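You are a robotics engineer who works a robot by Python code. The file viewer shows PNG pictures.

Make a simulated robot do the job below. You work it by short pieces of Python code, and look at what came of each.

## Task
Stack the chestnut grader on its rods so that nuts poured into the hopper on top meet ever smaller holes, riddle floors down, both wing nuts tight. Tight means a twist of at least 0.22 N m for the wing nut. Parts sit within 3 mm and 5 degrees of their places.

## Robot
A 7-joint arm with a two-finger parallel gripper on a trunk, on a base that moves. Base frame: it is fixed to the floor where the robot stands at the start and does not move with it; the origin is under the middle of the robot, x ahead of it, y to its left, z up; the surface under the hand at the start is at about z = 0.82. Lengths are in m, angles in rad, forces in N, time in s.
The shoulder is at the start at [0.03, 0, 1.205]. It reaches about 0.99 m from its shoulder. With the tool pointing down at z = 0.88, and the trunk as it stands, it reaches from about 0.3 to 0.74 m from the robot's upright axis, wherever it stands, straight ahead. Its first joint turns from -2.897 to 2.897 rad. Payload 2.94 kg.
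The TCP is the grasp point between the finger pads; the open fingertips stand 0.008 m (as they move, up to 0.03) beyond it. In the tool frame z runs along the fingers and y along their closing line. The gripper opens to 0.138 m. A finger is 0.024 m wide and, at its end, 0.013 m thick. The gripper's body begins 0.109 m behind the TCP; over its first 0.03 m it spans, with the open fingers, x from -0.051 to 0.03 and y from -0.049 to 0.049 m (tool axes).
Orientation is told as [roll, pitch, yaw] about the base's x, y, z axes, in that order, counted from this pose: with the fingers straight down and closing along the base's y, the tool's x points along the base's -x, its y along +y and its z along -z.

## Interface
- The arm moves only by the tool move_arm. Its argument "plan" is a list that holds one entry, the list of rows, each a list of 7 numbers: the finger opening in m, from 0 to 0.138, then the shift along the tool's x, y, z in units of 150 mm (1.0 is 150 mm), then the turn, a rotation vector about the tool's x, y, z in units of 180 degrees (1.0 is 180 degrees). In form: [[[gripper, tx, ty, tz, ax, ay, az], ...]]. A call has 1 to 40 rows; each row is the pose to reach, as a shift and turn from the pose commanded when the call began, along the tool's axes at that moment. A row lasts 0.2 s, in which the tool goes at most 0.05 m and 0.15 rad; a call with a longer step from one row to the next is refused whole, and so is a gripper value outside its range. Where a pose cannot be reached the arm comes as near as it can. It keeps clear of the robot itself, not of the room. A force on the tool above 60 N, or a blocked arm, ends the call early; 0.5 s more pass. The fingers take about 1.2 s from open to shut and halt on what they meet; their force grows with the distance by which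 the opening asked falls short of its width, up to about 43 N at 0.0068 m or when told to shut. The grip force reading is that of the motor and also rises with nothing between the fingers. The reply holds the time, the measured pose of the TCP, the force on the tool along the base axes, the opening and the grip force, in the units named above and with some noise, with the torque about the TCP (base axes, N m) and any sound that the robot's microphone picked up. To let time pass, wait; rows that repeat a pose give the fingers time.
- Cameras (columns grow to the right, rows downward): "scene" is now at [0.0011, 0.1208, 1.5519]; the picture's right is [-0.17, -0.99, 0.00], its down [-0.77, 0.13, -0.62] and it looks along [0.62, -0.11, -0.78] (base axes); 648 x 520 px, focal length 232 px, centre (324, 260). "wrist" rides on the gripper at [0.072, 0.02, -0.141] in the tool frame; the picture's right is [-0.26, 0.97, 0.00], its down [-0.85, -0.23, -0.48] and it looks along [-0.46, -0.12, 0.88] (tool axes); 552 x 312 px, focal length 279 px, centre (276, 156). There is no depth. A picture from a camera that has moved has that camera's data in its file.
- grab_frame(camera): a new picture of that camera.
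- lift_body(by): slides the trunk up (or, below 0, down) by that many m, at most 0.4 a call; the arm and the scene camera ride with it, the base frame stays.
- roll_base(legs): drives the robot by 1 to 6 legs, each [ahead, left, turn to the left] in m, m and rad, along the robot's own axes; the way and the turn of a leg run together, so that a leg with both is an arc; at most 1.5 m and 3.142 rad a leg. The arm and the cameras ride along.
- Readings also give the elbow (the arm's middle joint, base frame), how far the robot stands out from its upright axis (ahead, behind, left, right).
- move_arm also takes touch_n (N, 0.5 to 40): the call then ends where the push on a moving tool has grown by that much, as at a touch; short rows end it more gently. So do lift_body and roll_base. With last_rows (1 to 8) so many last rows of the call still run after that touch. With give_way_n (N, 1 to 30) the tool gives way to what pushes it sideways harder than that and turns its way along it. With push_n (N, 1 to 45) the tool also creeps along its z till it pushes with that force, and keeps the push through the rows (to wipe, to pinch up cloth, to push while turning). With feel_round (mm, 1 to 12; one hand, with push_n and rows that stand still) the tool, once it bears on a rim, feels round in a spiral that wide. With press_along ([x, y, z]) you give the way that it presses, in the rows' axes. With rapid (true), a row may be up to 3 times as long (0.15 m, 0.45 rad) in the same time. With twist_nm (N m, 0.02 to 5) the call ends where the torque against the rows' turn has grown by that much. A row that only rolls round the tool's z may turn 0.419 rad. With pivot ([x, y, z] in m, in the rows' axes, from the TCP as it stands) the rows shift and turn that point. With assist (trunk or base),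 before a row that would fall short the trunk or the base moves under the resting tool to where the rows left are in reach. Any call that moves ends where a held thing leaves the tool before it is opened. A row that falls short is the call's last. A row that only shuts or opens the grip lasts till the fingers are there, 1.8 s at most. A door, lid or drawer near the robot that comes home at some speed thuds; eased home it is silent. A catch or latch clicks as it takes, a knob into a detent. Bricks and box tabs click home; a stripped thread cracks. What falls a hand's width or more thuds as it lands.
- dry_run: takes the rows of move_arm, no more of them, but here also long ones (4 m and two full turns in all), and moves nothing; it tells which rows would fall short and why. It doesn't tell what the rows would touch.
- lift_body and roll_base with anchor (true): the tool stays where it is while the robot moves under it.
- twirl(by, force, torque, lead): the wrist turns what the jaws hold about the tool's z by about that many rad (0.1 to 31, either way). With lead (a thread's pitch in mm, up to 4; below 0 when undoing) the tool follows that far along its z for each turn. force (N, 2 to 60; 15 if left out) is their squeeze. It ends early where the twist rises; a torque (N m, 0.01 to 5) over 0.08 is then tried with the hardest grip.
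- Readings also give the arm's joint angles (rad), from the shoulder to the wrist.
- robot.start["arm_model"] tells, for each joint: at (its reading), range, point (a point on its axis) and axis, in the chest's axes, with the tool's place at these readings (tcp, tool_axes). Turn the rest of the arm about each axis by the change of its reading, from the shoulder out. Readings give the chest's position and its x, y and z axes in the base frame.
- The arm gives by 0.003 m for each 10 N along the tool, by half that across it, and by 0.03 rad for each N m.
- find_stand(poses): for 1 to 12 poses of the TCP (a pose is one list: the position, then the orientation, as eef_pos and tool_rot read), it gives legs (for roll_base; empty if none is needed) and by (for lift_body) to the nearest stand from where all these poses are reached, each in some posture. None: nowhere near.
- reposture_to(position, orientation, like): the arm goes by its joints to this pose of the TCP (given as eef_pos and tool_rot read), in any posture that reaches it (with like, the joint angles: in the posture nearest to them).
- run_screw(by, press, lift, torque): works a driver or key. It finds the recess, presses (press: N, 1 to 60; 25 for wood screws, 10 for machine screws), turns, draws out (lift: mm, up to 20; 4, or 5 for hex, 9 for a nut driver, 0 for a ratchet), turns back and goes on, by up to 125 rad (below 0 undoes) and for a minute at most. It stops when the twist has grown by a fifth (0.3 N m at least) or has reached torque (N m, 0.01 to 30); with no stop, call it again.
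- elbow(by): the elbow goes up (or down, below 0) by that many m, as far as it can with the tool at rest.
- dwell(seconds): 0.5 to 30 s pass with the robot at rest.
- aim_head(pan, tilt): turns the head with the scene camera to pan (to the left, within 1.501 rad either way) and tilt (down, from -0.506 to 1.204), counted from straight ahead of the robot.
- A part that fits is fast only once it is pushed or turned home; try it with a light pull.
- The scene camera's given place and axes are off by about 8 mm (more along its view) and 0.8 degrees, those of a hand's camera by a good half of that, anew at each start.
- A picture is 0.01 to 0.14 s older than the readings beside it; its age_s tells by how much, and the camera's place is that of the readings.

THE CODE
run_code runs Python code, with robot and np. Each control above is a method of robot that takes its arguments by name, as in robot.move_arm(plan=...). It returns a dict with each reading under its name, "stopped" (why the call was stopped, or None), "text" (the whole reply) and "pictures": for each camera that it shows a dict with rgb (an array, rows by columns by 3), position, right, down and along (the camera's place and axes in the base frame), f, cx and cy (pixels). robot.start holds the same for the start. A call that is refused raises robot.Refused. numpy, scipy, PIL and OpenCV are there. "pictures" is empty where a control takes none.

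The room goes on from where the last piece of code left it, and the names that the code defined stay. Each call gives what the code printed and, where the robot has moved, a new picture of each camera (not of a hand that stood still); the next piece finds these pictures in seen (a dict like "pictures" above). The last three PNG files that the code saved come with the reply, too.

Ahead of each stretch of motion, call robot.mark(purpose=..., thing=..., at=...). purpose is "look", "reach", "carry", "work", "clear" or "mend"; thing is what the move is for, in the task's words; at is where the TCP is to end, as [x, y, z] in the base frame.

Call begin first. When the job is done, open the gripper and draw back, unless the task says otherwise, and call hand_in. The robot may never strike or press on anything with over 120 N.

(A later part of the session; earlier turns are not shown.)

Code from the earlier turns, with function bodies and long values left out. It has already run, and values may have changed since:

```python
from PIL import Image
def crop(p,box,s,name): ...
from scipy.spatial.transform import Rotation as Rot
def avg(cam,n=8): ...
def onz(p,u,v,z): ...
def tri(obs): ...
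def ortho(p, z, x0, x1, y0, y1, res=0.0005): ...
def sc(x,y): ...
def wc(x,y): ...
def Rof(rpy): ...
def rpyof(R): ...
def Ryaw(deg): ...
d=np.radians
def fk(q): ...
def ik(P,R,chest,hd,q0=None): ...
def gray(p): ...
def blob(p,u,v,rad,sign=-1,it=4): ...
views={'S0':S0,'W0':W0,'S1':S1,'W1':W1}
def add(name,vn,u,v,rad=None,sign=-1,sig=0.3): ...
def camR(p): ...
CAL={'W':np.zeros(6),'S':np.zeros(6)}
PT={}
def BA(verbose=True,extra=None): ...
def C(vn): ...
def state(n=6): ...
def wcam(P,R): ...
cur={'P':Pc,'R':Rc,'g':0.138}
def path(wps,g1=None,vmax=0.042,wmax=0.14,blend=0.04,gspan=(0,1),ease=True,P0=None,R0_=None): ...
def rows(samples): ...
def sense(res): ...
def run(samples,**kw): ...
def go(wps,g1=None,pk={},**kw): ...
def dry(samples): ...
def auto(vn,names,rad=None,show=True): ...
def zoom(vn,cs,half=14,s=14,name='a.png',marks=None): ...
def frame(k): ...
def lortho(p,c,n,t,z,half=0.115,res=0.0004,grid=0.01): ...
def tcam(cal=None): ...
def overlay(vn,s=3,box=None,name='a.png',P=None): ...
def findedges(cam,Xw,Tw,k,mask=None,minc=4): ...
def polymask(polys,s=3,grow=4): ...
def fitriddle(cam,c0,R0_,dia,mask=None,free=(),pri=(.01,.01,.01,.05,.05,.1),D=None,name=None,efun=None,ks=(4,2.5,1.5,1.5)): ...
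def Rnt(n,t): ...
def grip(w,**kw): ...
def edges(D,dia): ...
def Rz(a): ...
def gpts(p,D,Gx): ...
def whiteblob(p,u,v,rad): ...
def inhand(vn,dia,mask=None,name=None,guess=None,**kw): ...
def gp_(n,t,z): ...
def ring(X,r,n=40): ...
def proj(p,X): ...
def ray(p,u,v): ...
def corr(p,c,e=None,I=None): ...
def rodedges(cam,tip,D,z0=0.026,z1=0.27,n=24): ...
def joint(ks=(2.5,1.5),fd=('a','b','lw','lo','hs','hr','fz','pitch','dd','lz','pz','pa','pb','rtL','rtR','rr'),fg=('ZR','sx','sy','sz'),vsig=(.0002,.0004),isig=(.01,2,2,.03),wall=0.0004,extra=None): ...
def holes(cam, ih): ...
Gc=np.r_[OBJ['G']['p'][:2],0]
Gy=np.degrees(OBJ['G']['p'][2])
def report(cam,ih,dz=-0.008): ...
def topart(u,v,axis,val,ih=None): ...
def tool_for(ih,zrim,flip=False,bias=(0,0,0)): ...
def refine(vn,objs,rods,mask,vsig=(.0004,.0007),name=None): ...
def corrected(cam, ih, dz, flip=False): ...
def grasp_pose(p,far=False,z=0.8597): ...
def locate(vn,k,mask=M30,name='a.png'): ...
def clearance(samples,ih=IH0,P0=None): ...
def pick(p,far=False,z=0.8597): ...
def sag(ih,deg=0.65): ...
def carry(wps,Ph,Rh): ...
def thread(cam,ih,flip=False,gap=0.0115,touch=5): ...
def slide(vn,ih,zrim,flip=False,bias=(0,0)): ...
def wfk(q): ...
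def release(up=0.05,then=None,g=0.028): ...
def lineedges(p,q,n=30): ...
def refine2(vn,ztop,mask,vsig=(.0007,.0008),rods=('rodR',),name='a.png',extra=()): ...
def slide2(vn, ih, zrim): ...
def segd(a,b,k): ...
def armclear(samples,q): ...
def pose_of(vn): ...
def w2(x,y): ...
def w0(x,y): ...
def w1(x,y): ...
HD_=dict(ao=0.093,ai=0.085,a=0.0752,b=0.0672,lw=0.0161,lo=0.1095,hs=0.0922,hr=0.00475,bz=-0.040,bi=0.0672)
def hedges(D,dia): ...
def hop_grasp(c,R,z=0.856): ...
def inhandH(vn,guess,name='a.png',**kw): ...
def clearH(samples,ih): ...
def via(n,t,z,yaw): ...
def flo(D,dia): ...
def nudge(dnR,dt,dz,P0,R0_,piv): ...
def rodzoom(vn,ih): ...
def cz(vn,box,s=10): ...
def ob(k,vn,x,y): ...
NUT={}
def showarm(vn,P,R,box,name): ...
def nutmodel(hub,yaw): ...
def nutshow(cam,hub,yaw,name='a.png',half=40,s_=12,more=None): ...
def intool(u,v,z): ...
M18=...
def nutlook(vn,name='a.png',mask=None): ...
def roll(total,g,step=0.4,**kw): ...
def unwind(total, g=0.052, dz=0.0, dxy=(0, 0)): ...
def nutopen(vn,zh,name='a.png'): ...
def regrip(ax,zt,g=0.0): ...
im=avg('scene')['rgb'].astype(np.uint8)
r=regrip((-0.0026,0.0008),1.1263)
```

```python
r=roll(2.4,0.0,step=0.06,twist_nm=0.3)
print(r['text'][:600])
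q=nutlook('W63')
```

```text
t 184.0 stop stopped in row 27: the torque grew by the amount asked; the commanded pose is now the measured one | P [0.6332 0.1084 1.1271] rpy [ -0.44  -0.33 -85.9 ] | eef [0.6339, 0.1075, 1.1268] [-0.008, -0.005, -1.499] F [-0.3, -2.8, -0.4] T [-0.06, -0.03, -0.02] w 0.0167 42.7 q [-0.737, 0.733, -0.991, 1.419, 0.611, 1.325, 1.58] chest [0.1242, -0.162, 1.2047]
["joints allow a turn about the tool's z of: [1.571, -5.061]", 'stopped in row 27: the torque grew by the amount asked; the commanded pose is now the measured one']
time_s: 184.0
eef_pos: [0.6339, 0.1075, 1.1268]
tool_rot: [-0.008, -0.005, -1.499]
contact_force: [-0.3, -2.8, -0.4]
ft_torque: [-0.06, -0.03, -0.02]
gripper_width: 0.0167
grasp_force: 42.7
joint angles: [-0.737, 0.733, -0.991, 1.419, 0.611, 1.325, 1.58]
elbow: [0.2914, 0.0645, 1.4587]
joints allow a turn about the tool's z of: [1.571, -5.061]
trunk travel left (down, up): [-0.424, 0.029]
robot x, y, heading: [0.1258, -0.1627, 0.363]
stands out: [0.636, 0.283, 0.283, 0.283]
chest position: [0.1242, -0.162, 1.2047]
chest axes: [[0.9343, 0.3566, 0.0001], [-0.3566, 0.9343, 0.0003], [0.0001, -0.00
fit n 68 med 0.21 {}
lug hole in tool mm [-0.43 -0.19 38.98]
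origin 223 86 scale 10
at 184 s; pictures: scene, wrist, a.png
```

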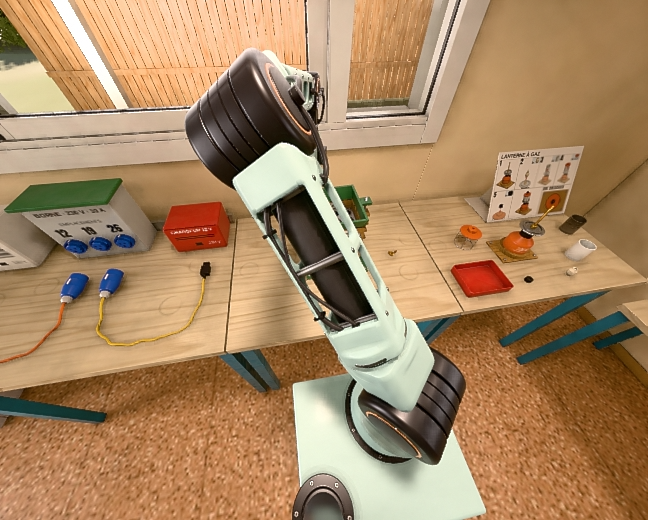

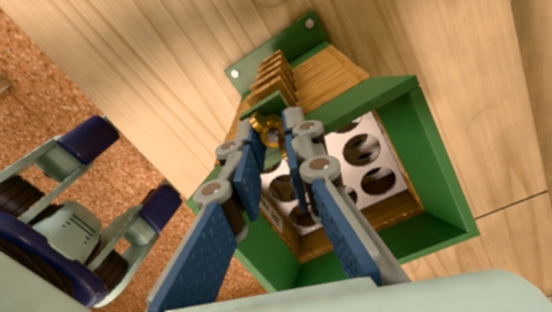

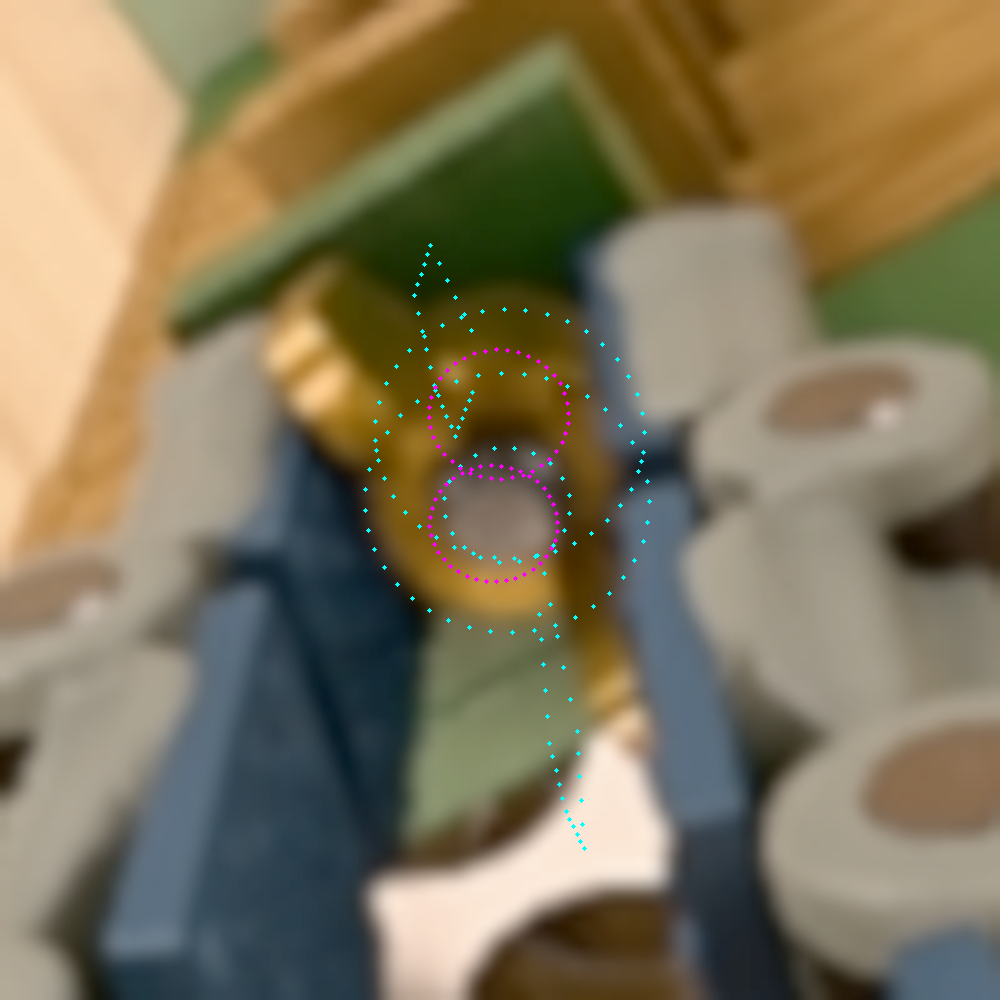

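```python
pl=[[0,0,0,0,0,0,a/np.pi] for a in (0.03,0.06,0.09,0.12,0.15)]
r=robot.move_arm(plan=[pl],twist_nm=0.42);sense(r)
q=nutlook('W64')
```

```text
t 186.1 stop None | P [0.6335 0.1085 1.1267] rpy [ -0.35  -0.28 -93.57] | eef [0.6338, 0.1075, 1.1268] [-0.005, -0.006, -1.634] F [-0.1, -0.5, 2.7] T [0.0, 0.01, 0.36] w 0.0167 42.7 q [-0.745, 0.745, -1.014, 1.419, 0.63, 1.333, 1.7] chest [0.1239, -0.1618, 1.2047]
["joints allow a turn about the tool's z of: [1.571, -5.236]"]
fit n 72 med 0.2 {}
lug hole in tool mm [ 0.66 -1.77 31.63]
origin 223 86 scale 10
at 186 s; pictures: scene, wrist, a.png
```

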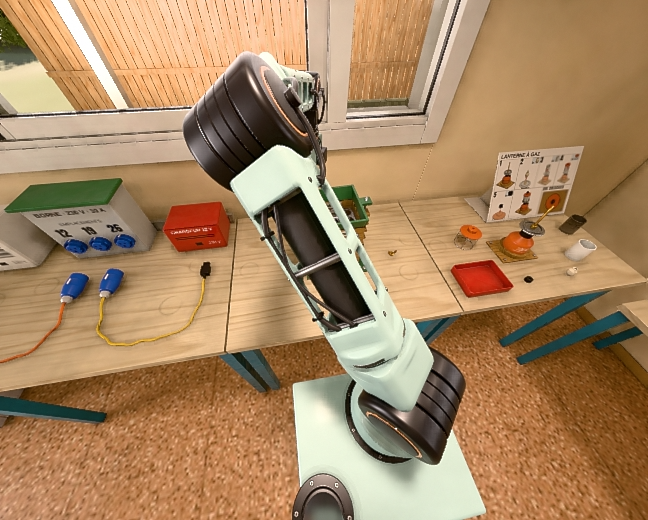

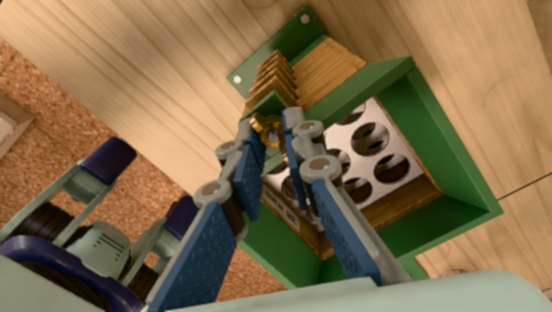

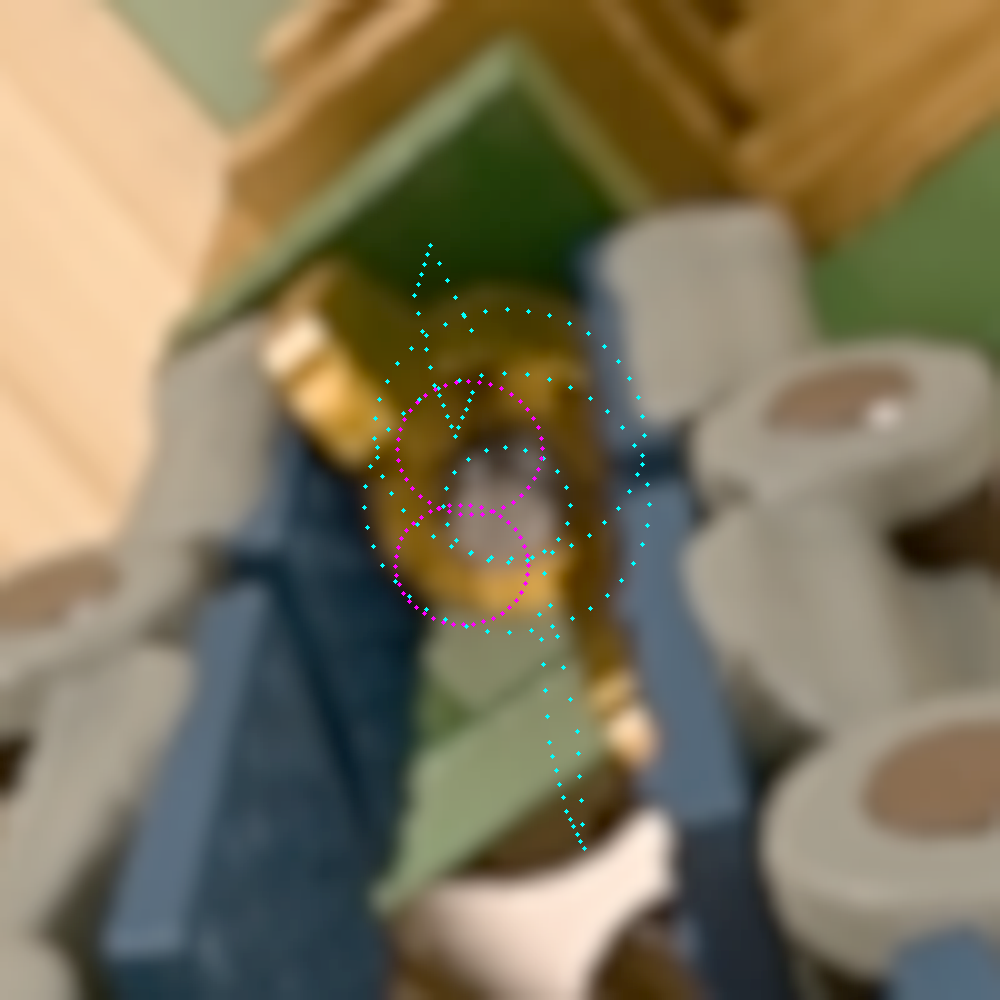

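```python
print(NUT, PT.get('rodR'))
P0=cur['P'].copy();y0=np.degrees(rpyof(cur['R'])[2])
wps=[(P0+[0,0,0.04],Ryaw(y0)),(P0+[0.02,-0.05,0.06],Ryaw(y0+30)),(np.r_[0.732,-0.18,1.18],Ryaw(y0+135)),(np.r_[0.7435,-0.2057,1.02],Ryaw(112.5)),(np.r_[0.7435,-0.2057,0.885],Ryaw(112.5))]
g_=cur['g'];cur['g']=0.036
S=[(0.036,P0,cur['R'])]+path(wps,0.036,vmax=0.044,wmax=0.145,blend=0.03);cur['g']=g_
print(len(S))
for s in S: print(s[1].round(3),np.degrees(rpyof(s[2])).round(0))
dry(S)
```

```text
{'n1': {'hub': array([ 0.71023588, -0.15199626,  0.82418321]), 'wa': array([ 0.72083146, -0.16307804,  0.83645457]), 'wb': array([ 0.70049613, -0.14215508,  0.83619785]), 'yaw': np.float64(134.1840001327146)}, 'n2': {'hub': array([ 0.74350782, -0.20574632,  0.8244817 ]), 'wa': array([ 0.74915809, -0.2188996 ,  0.83791468]), 'wb': array([ 0.73840658, -0.19298639,  0.83738603]), 'yaw': np.float64(112.53377421670669)}} [ 0.69888825 -0.06154521  1.10666464]
31
[0.634 0.108 1.127] [ -0.  -0. -94.]
[0.634 0.108 1.15 ] [ -0.  -0. -93.]
[0.639 0.096 1.172] [  0.   0. -86.]
[0.644 0.082 1.177] [  0.   0. -78.]
[0.649 0.069 1.183] [  0.   0. -70.]
[0.655 0.054 1.186] [  0.   0. -62.]
[0.661 0.036 1.186] [  0.   0. -54.]
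[0.667 0.018 1.186] [  0.   0. -46.]
[ 6.730e-01 -1.000e-03  1.185e+00] [  0.   0. -37.]
[ 0.679 -0.019  1.185] [  0.   0. -29.]
[ 0.685 -0.038  1.184] [  0.   0. -21.]
[ 0.691 -0.056  1.183] [  0.   0. -13.]
[ 0.697 -0.074  1.183] [ 0.  0. -5.]
[ 0.703 -0.093  1.182] [0. 0. 3.]
[ 0.709 -0.111  1.182] [ 0.  0. 11.]
[ 0.715 -0.129  1.181] [ 0.  0. 19.]
[ 0.721 -0.148  1.181] [ 0.  0. 27.]
[ 0.727 -0.166  1.18 ] [ 0.  0. 35.]
[ 0.732 -0.179  1.174] [ 0.  0. 43.]
[ 0.734 -0.184  1.157] [ 0.  0. 51.]
[ 0.735 -0.187  1.139] [ 0.  0. 60.]
[ 0.736 -0.189  1.121] [ 0.  0. 68.]
[ 0.738 -0.192  1.103] [ 0.  0. 76.]
[ 0.739 -0.195  1.085] [ 0.  0. 84.]
[ 0.74  -0.198  1.067] [ 0.  0. 92.]
[ 0.741 -0.201  1.048] [  0.   0. 100.]
[ 0.743 -0.204  1.03 ] [  0.   0. 108.]
[ 0.743 -0.206  0.99 ] [  0.   0. 113.]
[ 0.743 -0.206  0.947] [  0.   0. 113.]
[ 0.744 -0.206  0.904] [  0.   0. 112.]
[ 0.744 -0.206  0.885] [  0.   0. 112.]
would fall short: row 25, 26, 27, 28, 29, 30, 31 (row 25: joint 7 at its end (1 is at the shoulder); short by 0.003 m and 0.908 rad; another posture of the arm reaches the last pose; with assist the robot looks for a place from which the rows are in reach)
at 186 s; pictures: scene, wrist
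```

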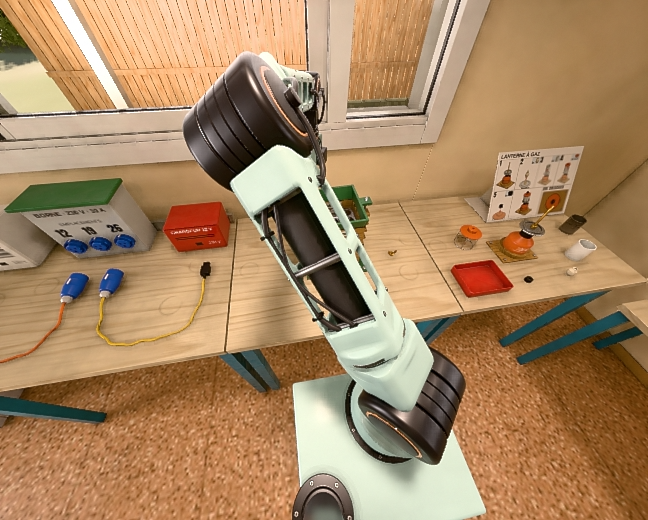

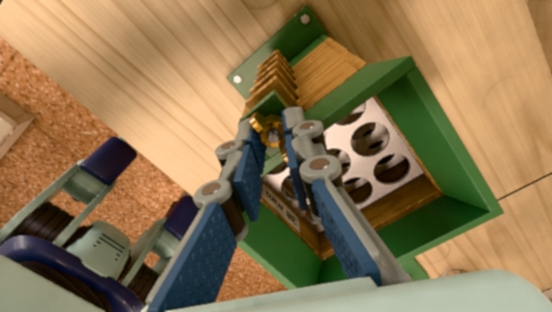

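```python
def rows(samples):
    out=[];prev=np.zeros(3)
    for g,P,R in samples:
        rv=Rot.from_matrix(cur['R'].T@R).as_rotvec();a=np.linalg.norm(rv)
        if a>1e-6:
            c=[rv*(1+k*2*np.pi/a) for k in (-1,0,1)];rv=min(c,key=lambda x:np.linalg.norm(x-prev))
        prev=rv;out.append([float(g)]+(cur['R'].T@(P-cur['P'])/0.15).tolist()+(rv/np.pi).tolist())
    return out
print(np.array(rows(S))[20:].round(3))
r_=robot.dry_run(plan=[rows(S)]);print(r_['text'])
armclear(S,[-0.745, 0.745, -1.014, 1.419, 0.63, 1.333, 1.7])
```

```text
[[ 3.600e-02 -1.921e+00  7.970e-01 -8.000e-02 -3.000e-03 -2.000e-03
  -8.500e-01]
 [ 3.600e-02 -1.939e+00  8.070e-01  4.200e-02 -3.000e-03 -2.000e-03
  -8.950e-01]
 [ 3.600e-02 -1.958e+00  8.180e-01  1.630e-01 -3.000e-03 -3.000e-03
  -9.400e-01]
 [ 3.600e-02 -1.976e+00  8.290e-01  2.840e-01 -2.000e-03 -3.000e-03
  -9.850e-01]
 [ 3.600e-02 -1.994e+00  8.390e-01  4.060e-01 -2.000e-03 -3.000e-03
  -1.030e+00]
 [ 3.600e-02 -2.013e+00  8.500e-01  5.270e-01 -2.000e-03 -4.000e-03
  -1.075e+00]
 [ 3.600e-02 -2.031e+00  8.610e-01  6.510e-01 -2.000e-03 -4.000e-03
  -1.120e+00]
 [ 3.600e-02 -2.040e+00  8.680e-01  9.170e-01 -2.000e-03 -4.000e-03
  -1.145e+00]
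 [ 3.600e-02 -2.039e+00  8.700e-01  1.202e+00 -2.000e-03 -4.000e-03
  -1.145e+00]
 [ 3.600e-02 -2.037e+00  8.710e-01  1.487e+00 -2.000e-03 -4.000e-03
  -1.145e+00]
 [ 3.600e-02 -2.037e+00  8.720e-01  1.616e+00 -2.000e-03 -4.000e-03
  -1.145e+00]]
every row is in reach
min dist forearm,hand,fingers,camera [0.157 0.129 0.002 0.173] ik err 0.0 q2 0.59 1.0 q7 -2.22 1.71
at 186 s; pictures: scene, wrist
```

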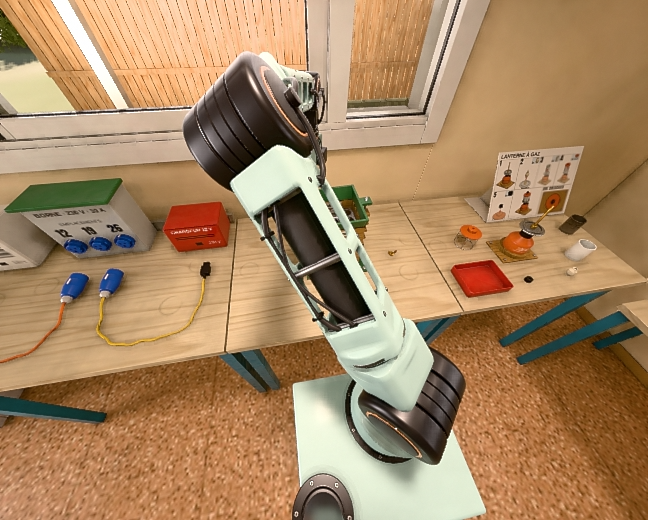

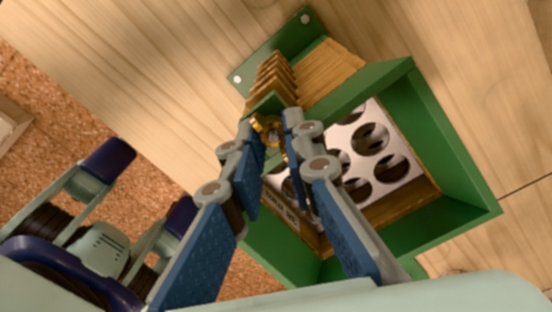

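```python
robot.mark(purpose='clear',thing='wing nut',at=cur['P'].tolist())
r=robot.move_arm(plan=[[[0.036,0,0,0,0,0,0]]]);cur['g']=0.036;sense(r)
P0=cur['P'].copy();y0=np.degrees(rpyof(cur['R'])[2])
wps=[(P0+[0,0,0.04],Ryaw(y0)),(P0+[0.02,-0.05,0.06],Ryaw(y0+30)),(np.r_[0.732,-0.18,1.18],Ryaw(y0+135)),(np.r_[0.7435,-0.2057,1.02],Ryaw(112.5)),(np.r_[0.7435,-0.2057,0.885],Ryaw(112.5))]
S=path(wps,0.036,vmax=0.044,wmax=0.145,blend=0.03)
robot.mark(purpose='reach',thing='wing nut',at=[0.7435,-0.2057,0.885])
r=run(S)
views['W65']=avg('wrist');cam=corr(views['W65'],CAL['W'])
nutshow(cam,NUT['n2']['hub'],112.5,half=40,s_=12)
```

```text
t 186.9 stop None | P [0.6338 0.11   1.1269] rpy [ -0.21  -0.4  -94.14] | eef [0.6337, 0.1076, 1.1269] [-0.004, -0.008, -1.643] F [-0.2, -0.2, 2.1] T [-0.05, -0.05, -0.01] w 0.036 0.1 q [-0.749, 0.745, -1.018, 1.419, 0.632, 1.333, 1.71] chest [0.1237, -0.1618, 1.2047]
['mean force: [-0.64, 0.26, 2.56]', "joints allow a turn about the tool's z of: [1.571, -5.236]"]
t 193.4 stop None | P [ 0.7421 -0.206   0.8851] rpy [  0.2   -0.34 112.37] | eef [0.7429, -0.2064, 0.8842] [0.003, -0.002, 1.958] F [0.3, -0.8, 0.2] T [-0.02, 0.01, 0.04] w 0.036 0.1 q [0.328, 0.998, -0.215, 1.347, 0.25, 0.827, -2.213] chest [0.124, -0.1618, 1.2043]
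["joints allow a turn about the tool's z of: [5.585, -1.396]"]
origin 231 75 scale 12
at 193 s; pictures: scene, wrist, a.png
```

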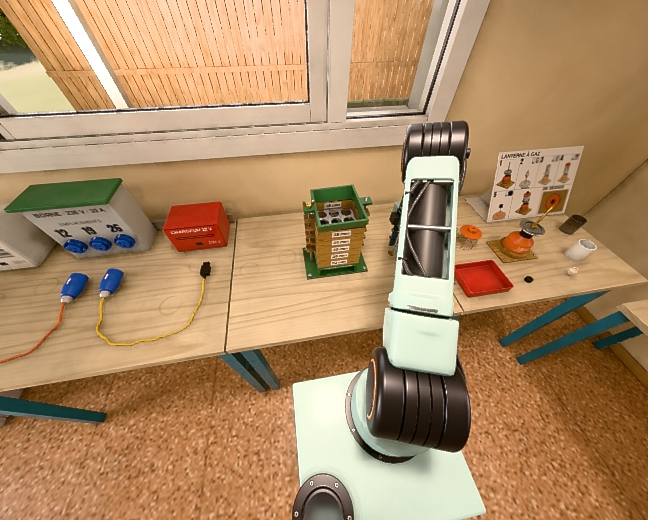

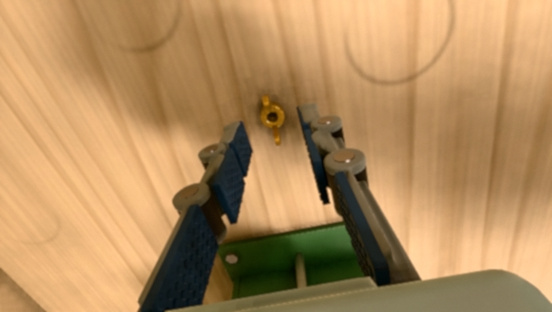

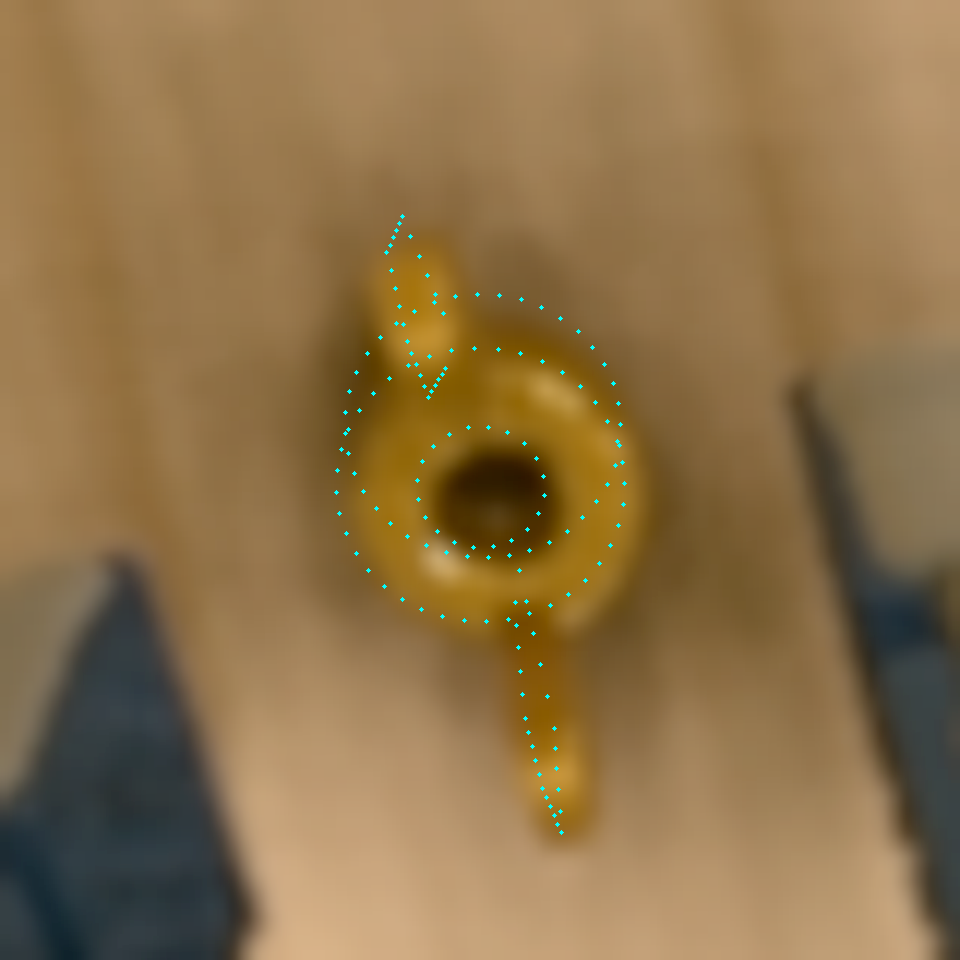

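```python
h=onz(cam,231+496/12,75+505/12,0.8243);print(h, cur['R'].T@(h-cur['P']))
Pg=np.r_[h[:2],0.8508]-Ryaw(112.5)@np.r_[0,0.0003,0]
robot.mark(purpose='reach',thing='wing nut',at=Pg.tolist())
S=path([(Pg,Ryaw(112.5))],0.032,vmax=0.02)+[(0.0,Pg,Ryaw(112.5))]
r=run(S)
views['W66']=avg('wrist');cam=corr(views['W66'],CAL['W'])
nutshow(cam,cur['P']+cur['R']@np.r_[0,0.0003,cur['P'][2]-0.8243],112.5,half=40,s_=12)
```

```text
[ 0.74242351 -0.20467202  0.8243    ] [-0.000773   -0.00101921  0.06076132]
t 195.0 stop None | P [ 0.7427 -0.2048  0.849 ] rpy [6.0000e-02 2.7000e-01 1.1239e+02] | eef [0.7442, -0.2044, 0.8497] [0.0, 0.005, 1.962] F [0.3, -0.6, 0.0] T [0.02, 0.02, 0.0] w 0.018 40.0 q [0.33, 1.061, -0.201, 1.335, 0.248, 0.766, -2.206] chest [0.1241, -0.1617, 1.2043]
["joints allow a turn about the tool's z of: [5.585, -1.396]"]
origin 233 95 scale 12
at 195 s; pictures: scene, wrist, a.png
```

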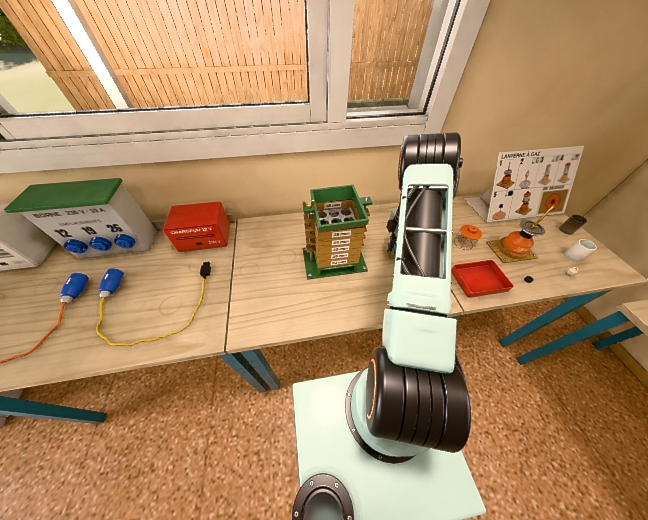

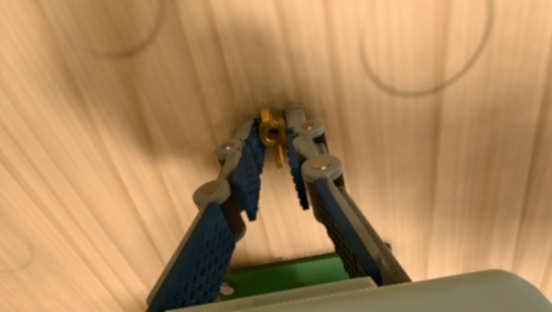

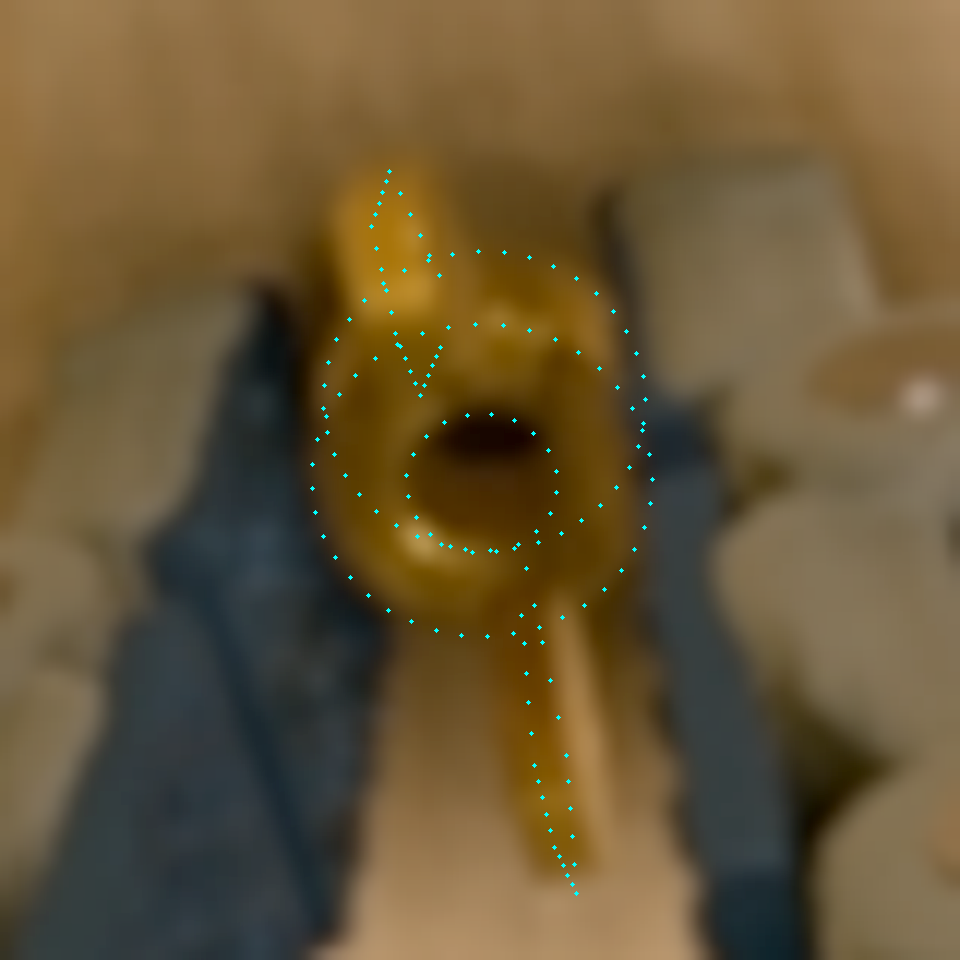

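```python
nh=np.r_[0.0002,0.0003,0.0250]
P0=cur['P'].copy();rR=PT['rodR']
wps=[(P0+[0,0,0.05],Ryaw(112.4)),(np.r_[0.735,-0.19,1.175],Ryaw(142)),(np.r_[rR[:2],1.18],Ryaw(160)),(np.r_[rR[:2],1.153],Ryaw(160))]
S=path(wps,0.0,vmax=0.04,blend=0.04)
for s in S: print(s[1].round(3),np.degrees(rpyof(s[2])).round(0))
armclear(S,r['joint angles'])
t_=robot.dry_run(plan=[rows(S)])['text'];print(t_)
if t_.startswith('every'):
    robot.mark(purpose='carry',thing='wing nut',at=np.r_[rR[:2],1.153].tolist())
    r=run(S)
    q=nutlook('W67')
```

```text
[ 0.743 -0.205  0.87 ] [  0.   0. 112.]
[ 0.742 -0.204  0.909] [  0.   0. 114.]
[ 0.741 -0.202  0.948] [  0.   0. 118.]
[ 0.74  -0.2    0.986] [  0.   0. 122.]
[ 0.739 -0.198  1.025] [  0.   0. 126.]
[ 0.738 -0.196  1.063] [  0.   0. 130.]
[ 0.737 -0.194  1.102] [  0.   0. 134.]
[ 0.736 -0.192  1.14 ] [  0.   0. 138.]
[ 0.73  -0.172  1.171] [  0.   0. 144.]
[ 0.72  -0.136  1.177] [  0.   0. 150.]
[ 0.709 -0.099  1.179] [  0.   0. 155.]
[ 0.699 -0.063  1.17 ] [  0.   0. 160.]
[ 0.699 -0.062  1.153] [  0.   0. 160.]
min dist forearm,hand,fingers,camera [0.15  0.145 0.016 0.181] ik err 0.0 q2 0.52 1.02 q7 -2.65 -2.21
every row is in reach
t 198.1 stop None | P [ 0.6983 -0.0618  1.1532] rpy [-2.4000e-01 -1.6000e-01  1.6016e+02] | eef [0.6986, -0.0624, 1.153] [-0.004, -0.003, 2.794] F [0.2, -0.4, -0.8] T [0.0, 0.0, -0.02] w 0.018 42.7 q [0.178, 0.529, -0.044, 1.351, 0.026, 1.264, -2.653] chest [0.1238, -0.1616, 1.2047]
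["joints allow a turn about the tool's z of: [6.283, -0.349]"]
fit n 113 med 0.2 {}
lug hole in tool mm [-1.14 -0.61 56.91]
origin 223 84 scale 10
at 198 s; pictures: scene, wrist, a.png
```

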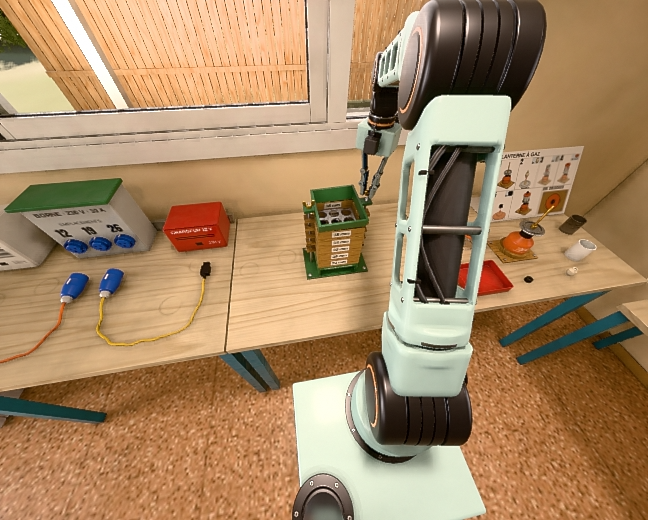

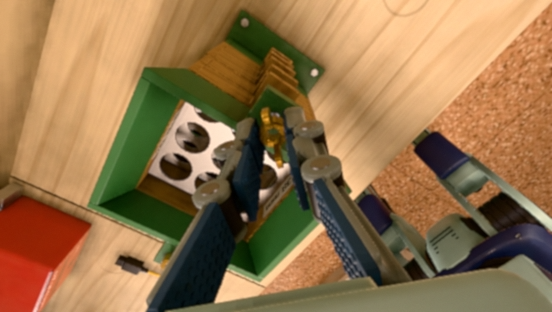

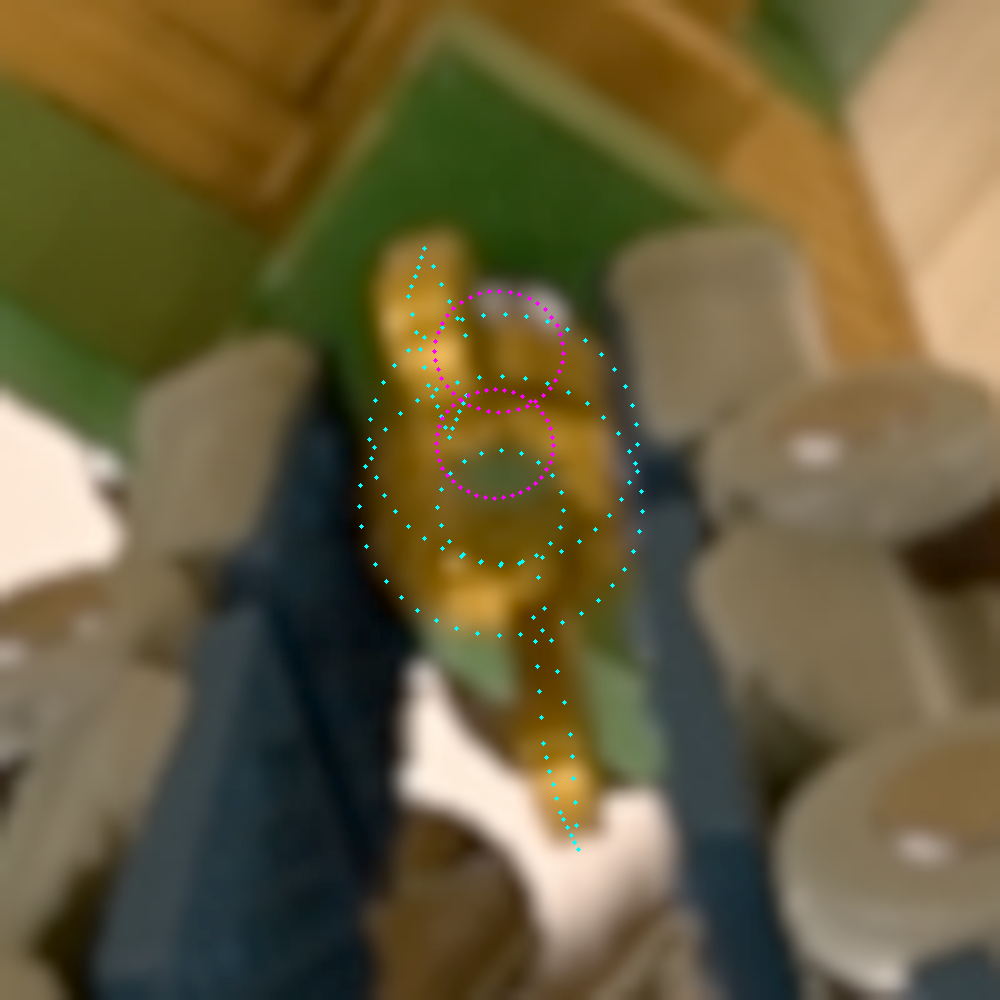

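```python
print(HD_)
im=avg('scene')['rgb'].astype(np.uint8);Image.fromarray(im[160:290,280:410]).resize((1040,1040),Image.BICUBIC).save('b.png')
Image.fromarray(views['W67']['rgb']).resize((1656,936),Image.BICUBIC).save('a.png')
```

```text
{'ao': 0.093, 'ai': 0.0855, 'a': 0.0752, 'b': 0.0672, 'lw': 0.0161, 'lo': 0.1095, 'hs': 0.0922, 'hr': 0.00475, 'bz': -0.04, 'bi': 0.0672, 'fz': -1}
at 198 s; pictures: b.png, a.png
```

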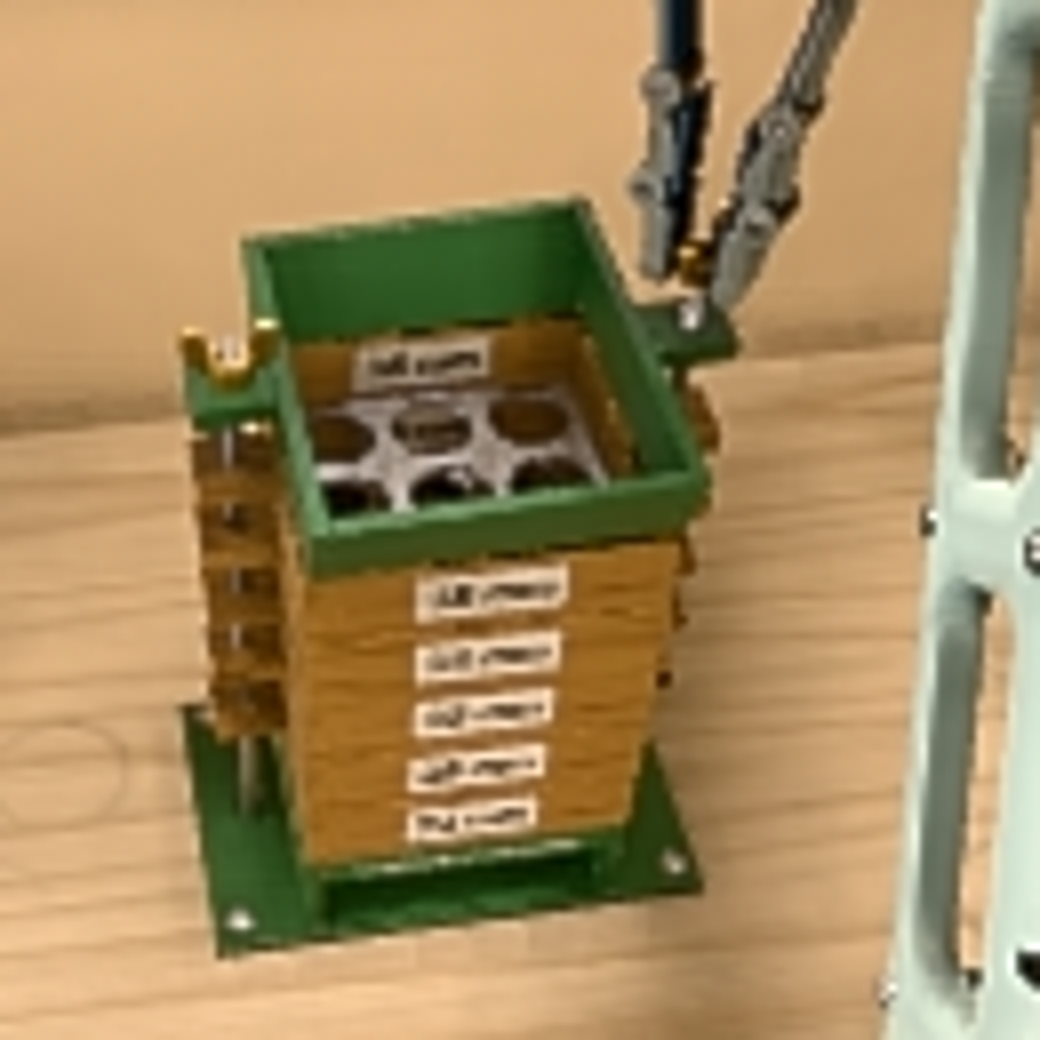

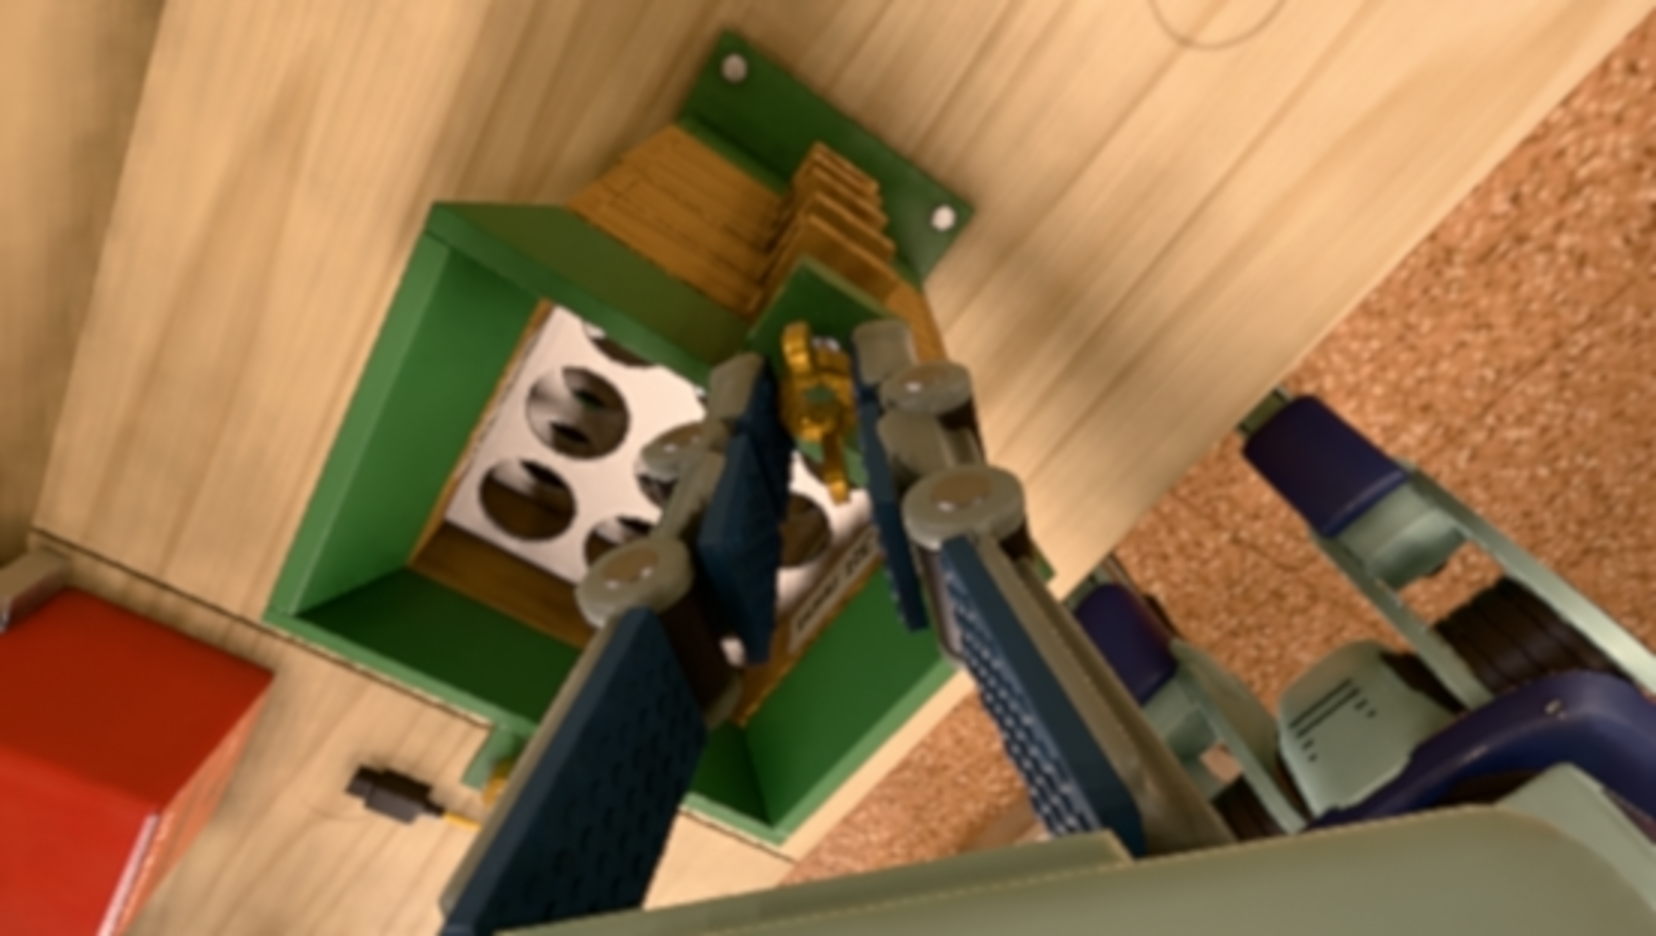

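```python
cam=corr(views['W67'],CAL['W'])
def hrep(c,R):
    Rg=Rz(d(Gy));rv=np.degrees(Rot.from_matrix(Rg.T@R).as_rotvec())
    print(' centre (n,t,z)',(Rg.T@(c-np.r_[Gc[:2],0])).round(4),'rot',rv.round(2),'L',(c+R@[0,.0922,0]).round(4),'R',(c+R@[0,-.0922,0]).round(4))
for dz,rx in [(0,0),(0.003,-0.03),(0.002,-0.02),(0.005,-0.05),(-0.002,0)]:
    c,R,_=fitriddle(cam,np.r_[Gc[:2],1.0895+dz],Rz(d(Gy))@Rot.from_rotvec([rx,0,0]).as_matrix(),None,M18,D=HD_,efun=hedges,pri=(.01,.01,.01,.05,.05,.05),name='a.png' if dz==0.003 else None,ks=(4,3,2.5,1.5,1.5));hrep(c,R)
print(sorted(views.keys()))
```

```text
fit n 113 med 0.19 {}
 centre (n,t,z) [-0.0012  0.0015  1.0931] rot [-2.01 -0.25  0.07] L [0.6307 0.1113 1.0899] R [ 0.6974 -0.0605  1.0963]
fit n 113 med 0.19 {}
 centre (n,t,z) [-0.0012  0.0015  1.0931] rot [-2.01 -0.25  0.07] L [0.6307 0.1113 1.0899] R [ 0.6974 -0.0605  1.0963]
fit n 113 med 0.19 {}
 centre (n,t,z) [-0.0012  0.0015  1.0931] rot [-2.01 -0.25  0.07] L [0.6307 0.1113 1.0899] R [ 0.6974 -0.0605  1.0963]
fit n 113 med 0.19 {}
 centre (n,t,z) [-0.0012  0.0015  1.0931] rot [-2.01 -0.25  0.07] L [0.6307 0.1113 1.0899] R [ 0.6974 -0.0605  1.0963]
fit n 111 med 0.21 {}
 centre (n,t,z) [-0.0011  0.0014  1.093 ] rot [-2.09 -0.06  0.02] L [0.6309 0.1113 1.0896] R [ 0.6974 -0.0606  1.0963]
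['S0', 'S1', 'S4', 'S7', 'W0', 'W1', 'W10', 'W11', 'W12', 'W13', 'W14', 'W15', 'W16', 'W17', 'W18', 'W19', 'W2', 'W20', 'W21', 'W22', 'W23', 'W24', 'W25', 'W26', 'W27', 'W28', 'W29', 'W3', 'W30', 'W31', 'W32', 'W33', 'W34', 'W35', 'W36', 'W37', 'W38', 'W39', 'W4', 'W40', 'W41', 'W42', 'W43', 'W44', 'W45', 'W46', 'W47', 'W48', 'W49', 'W5', 'W50', 'W51', 'W52', 'W53', 'W54', 'W55', 'W56', 'W57', 'W58', 'W59', 'W6', 'W60', 'W61', 'W62', 'W63', 'W64', 'W65', 'W66', 'W67', 'W7', 'W8', 'W9']
at 198 s; pictures: a.png
```

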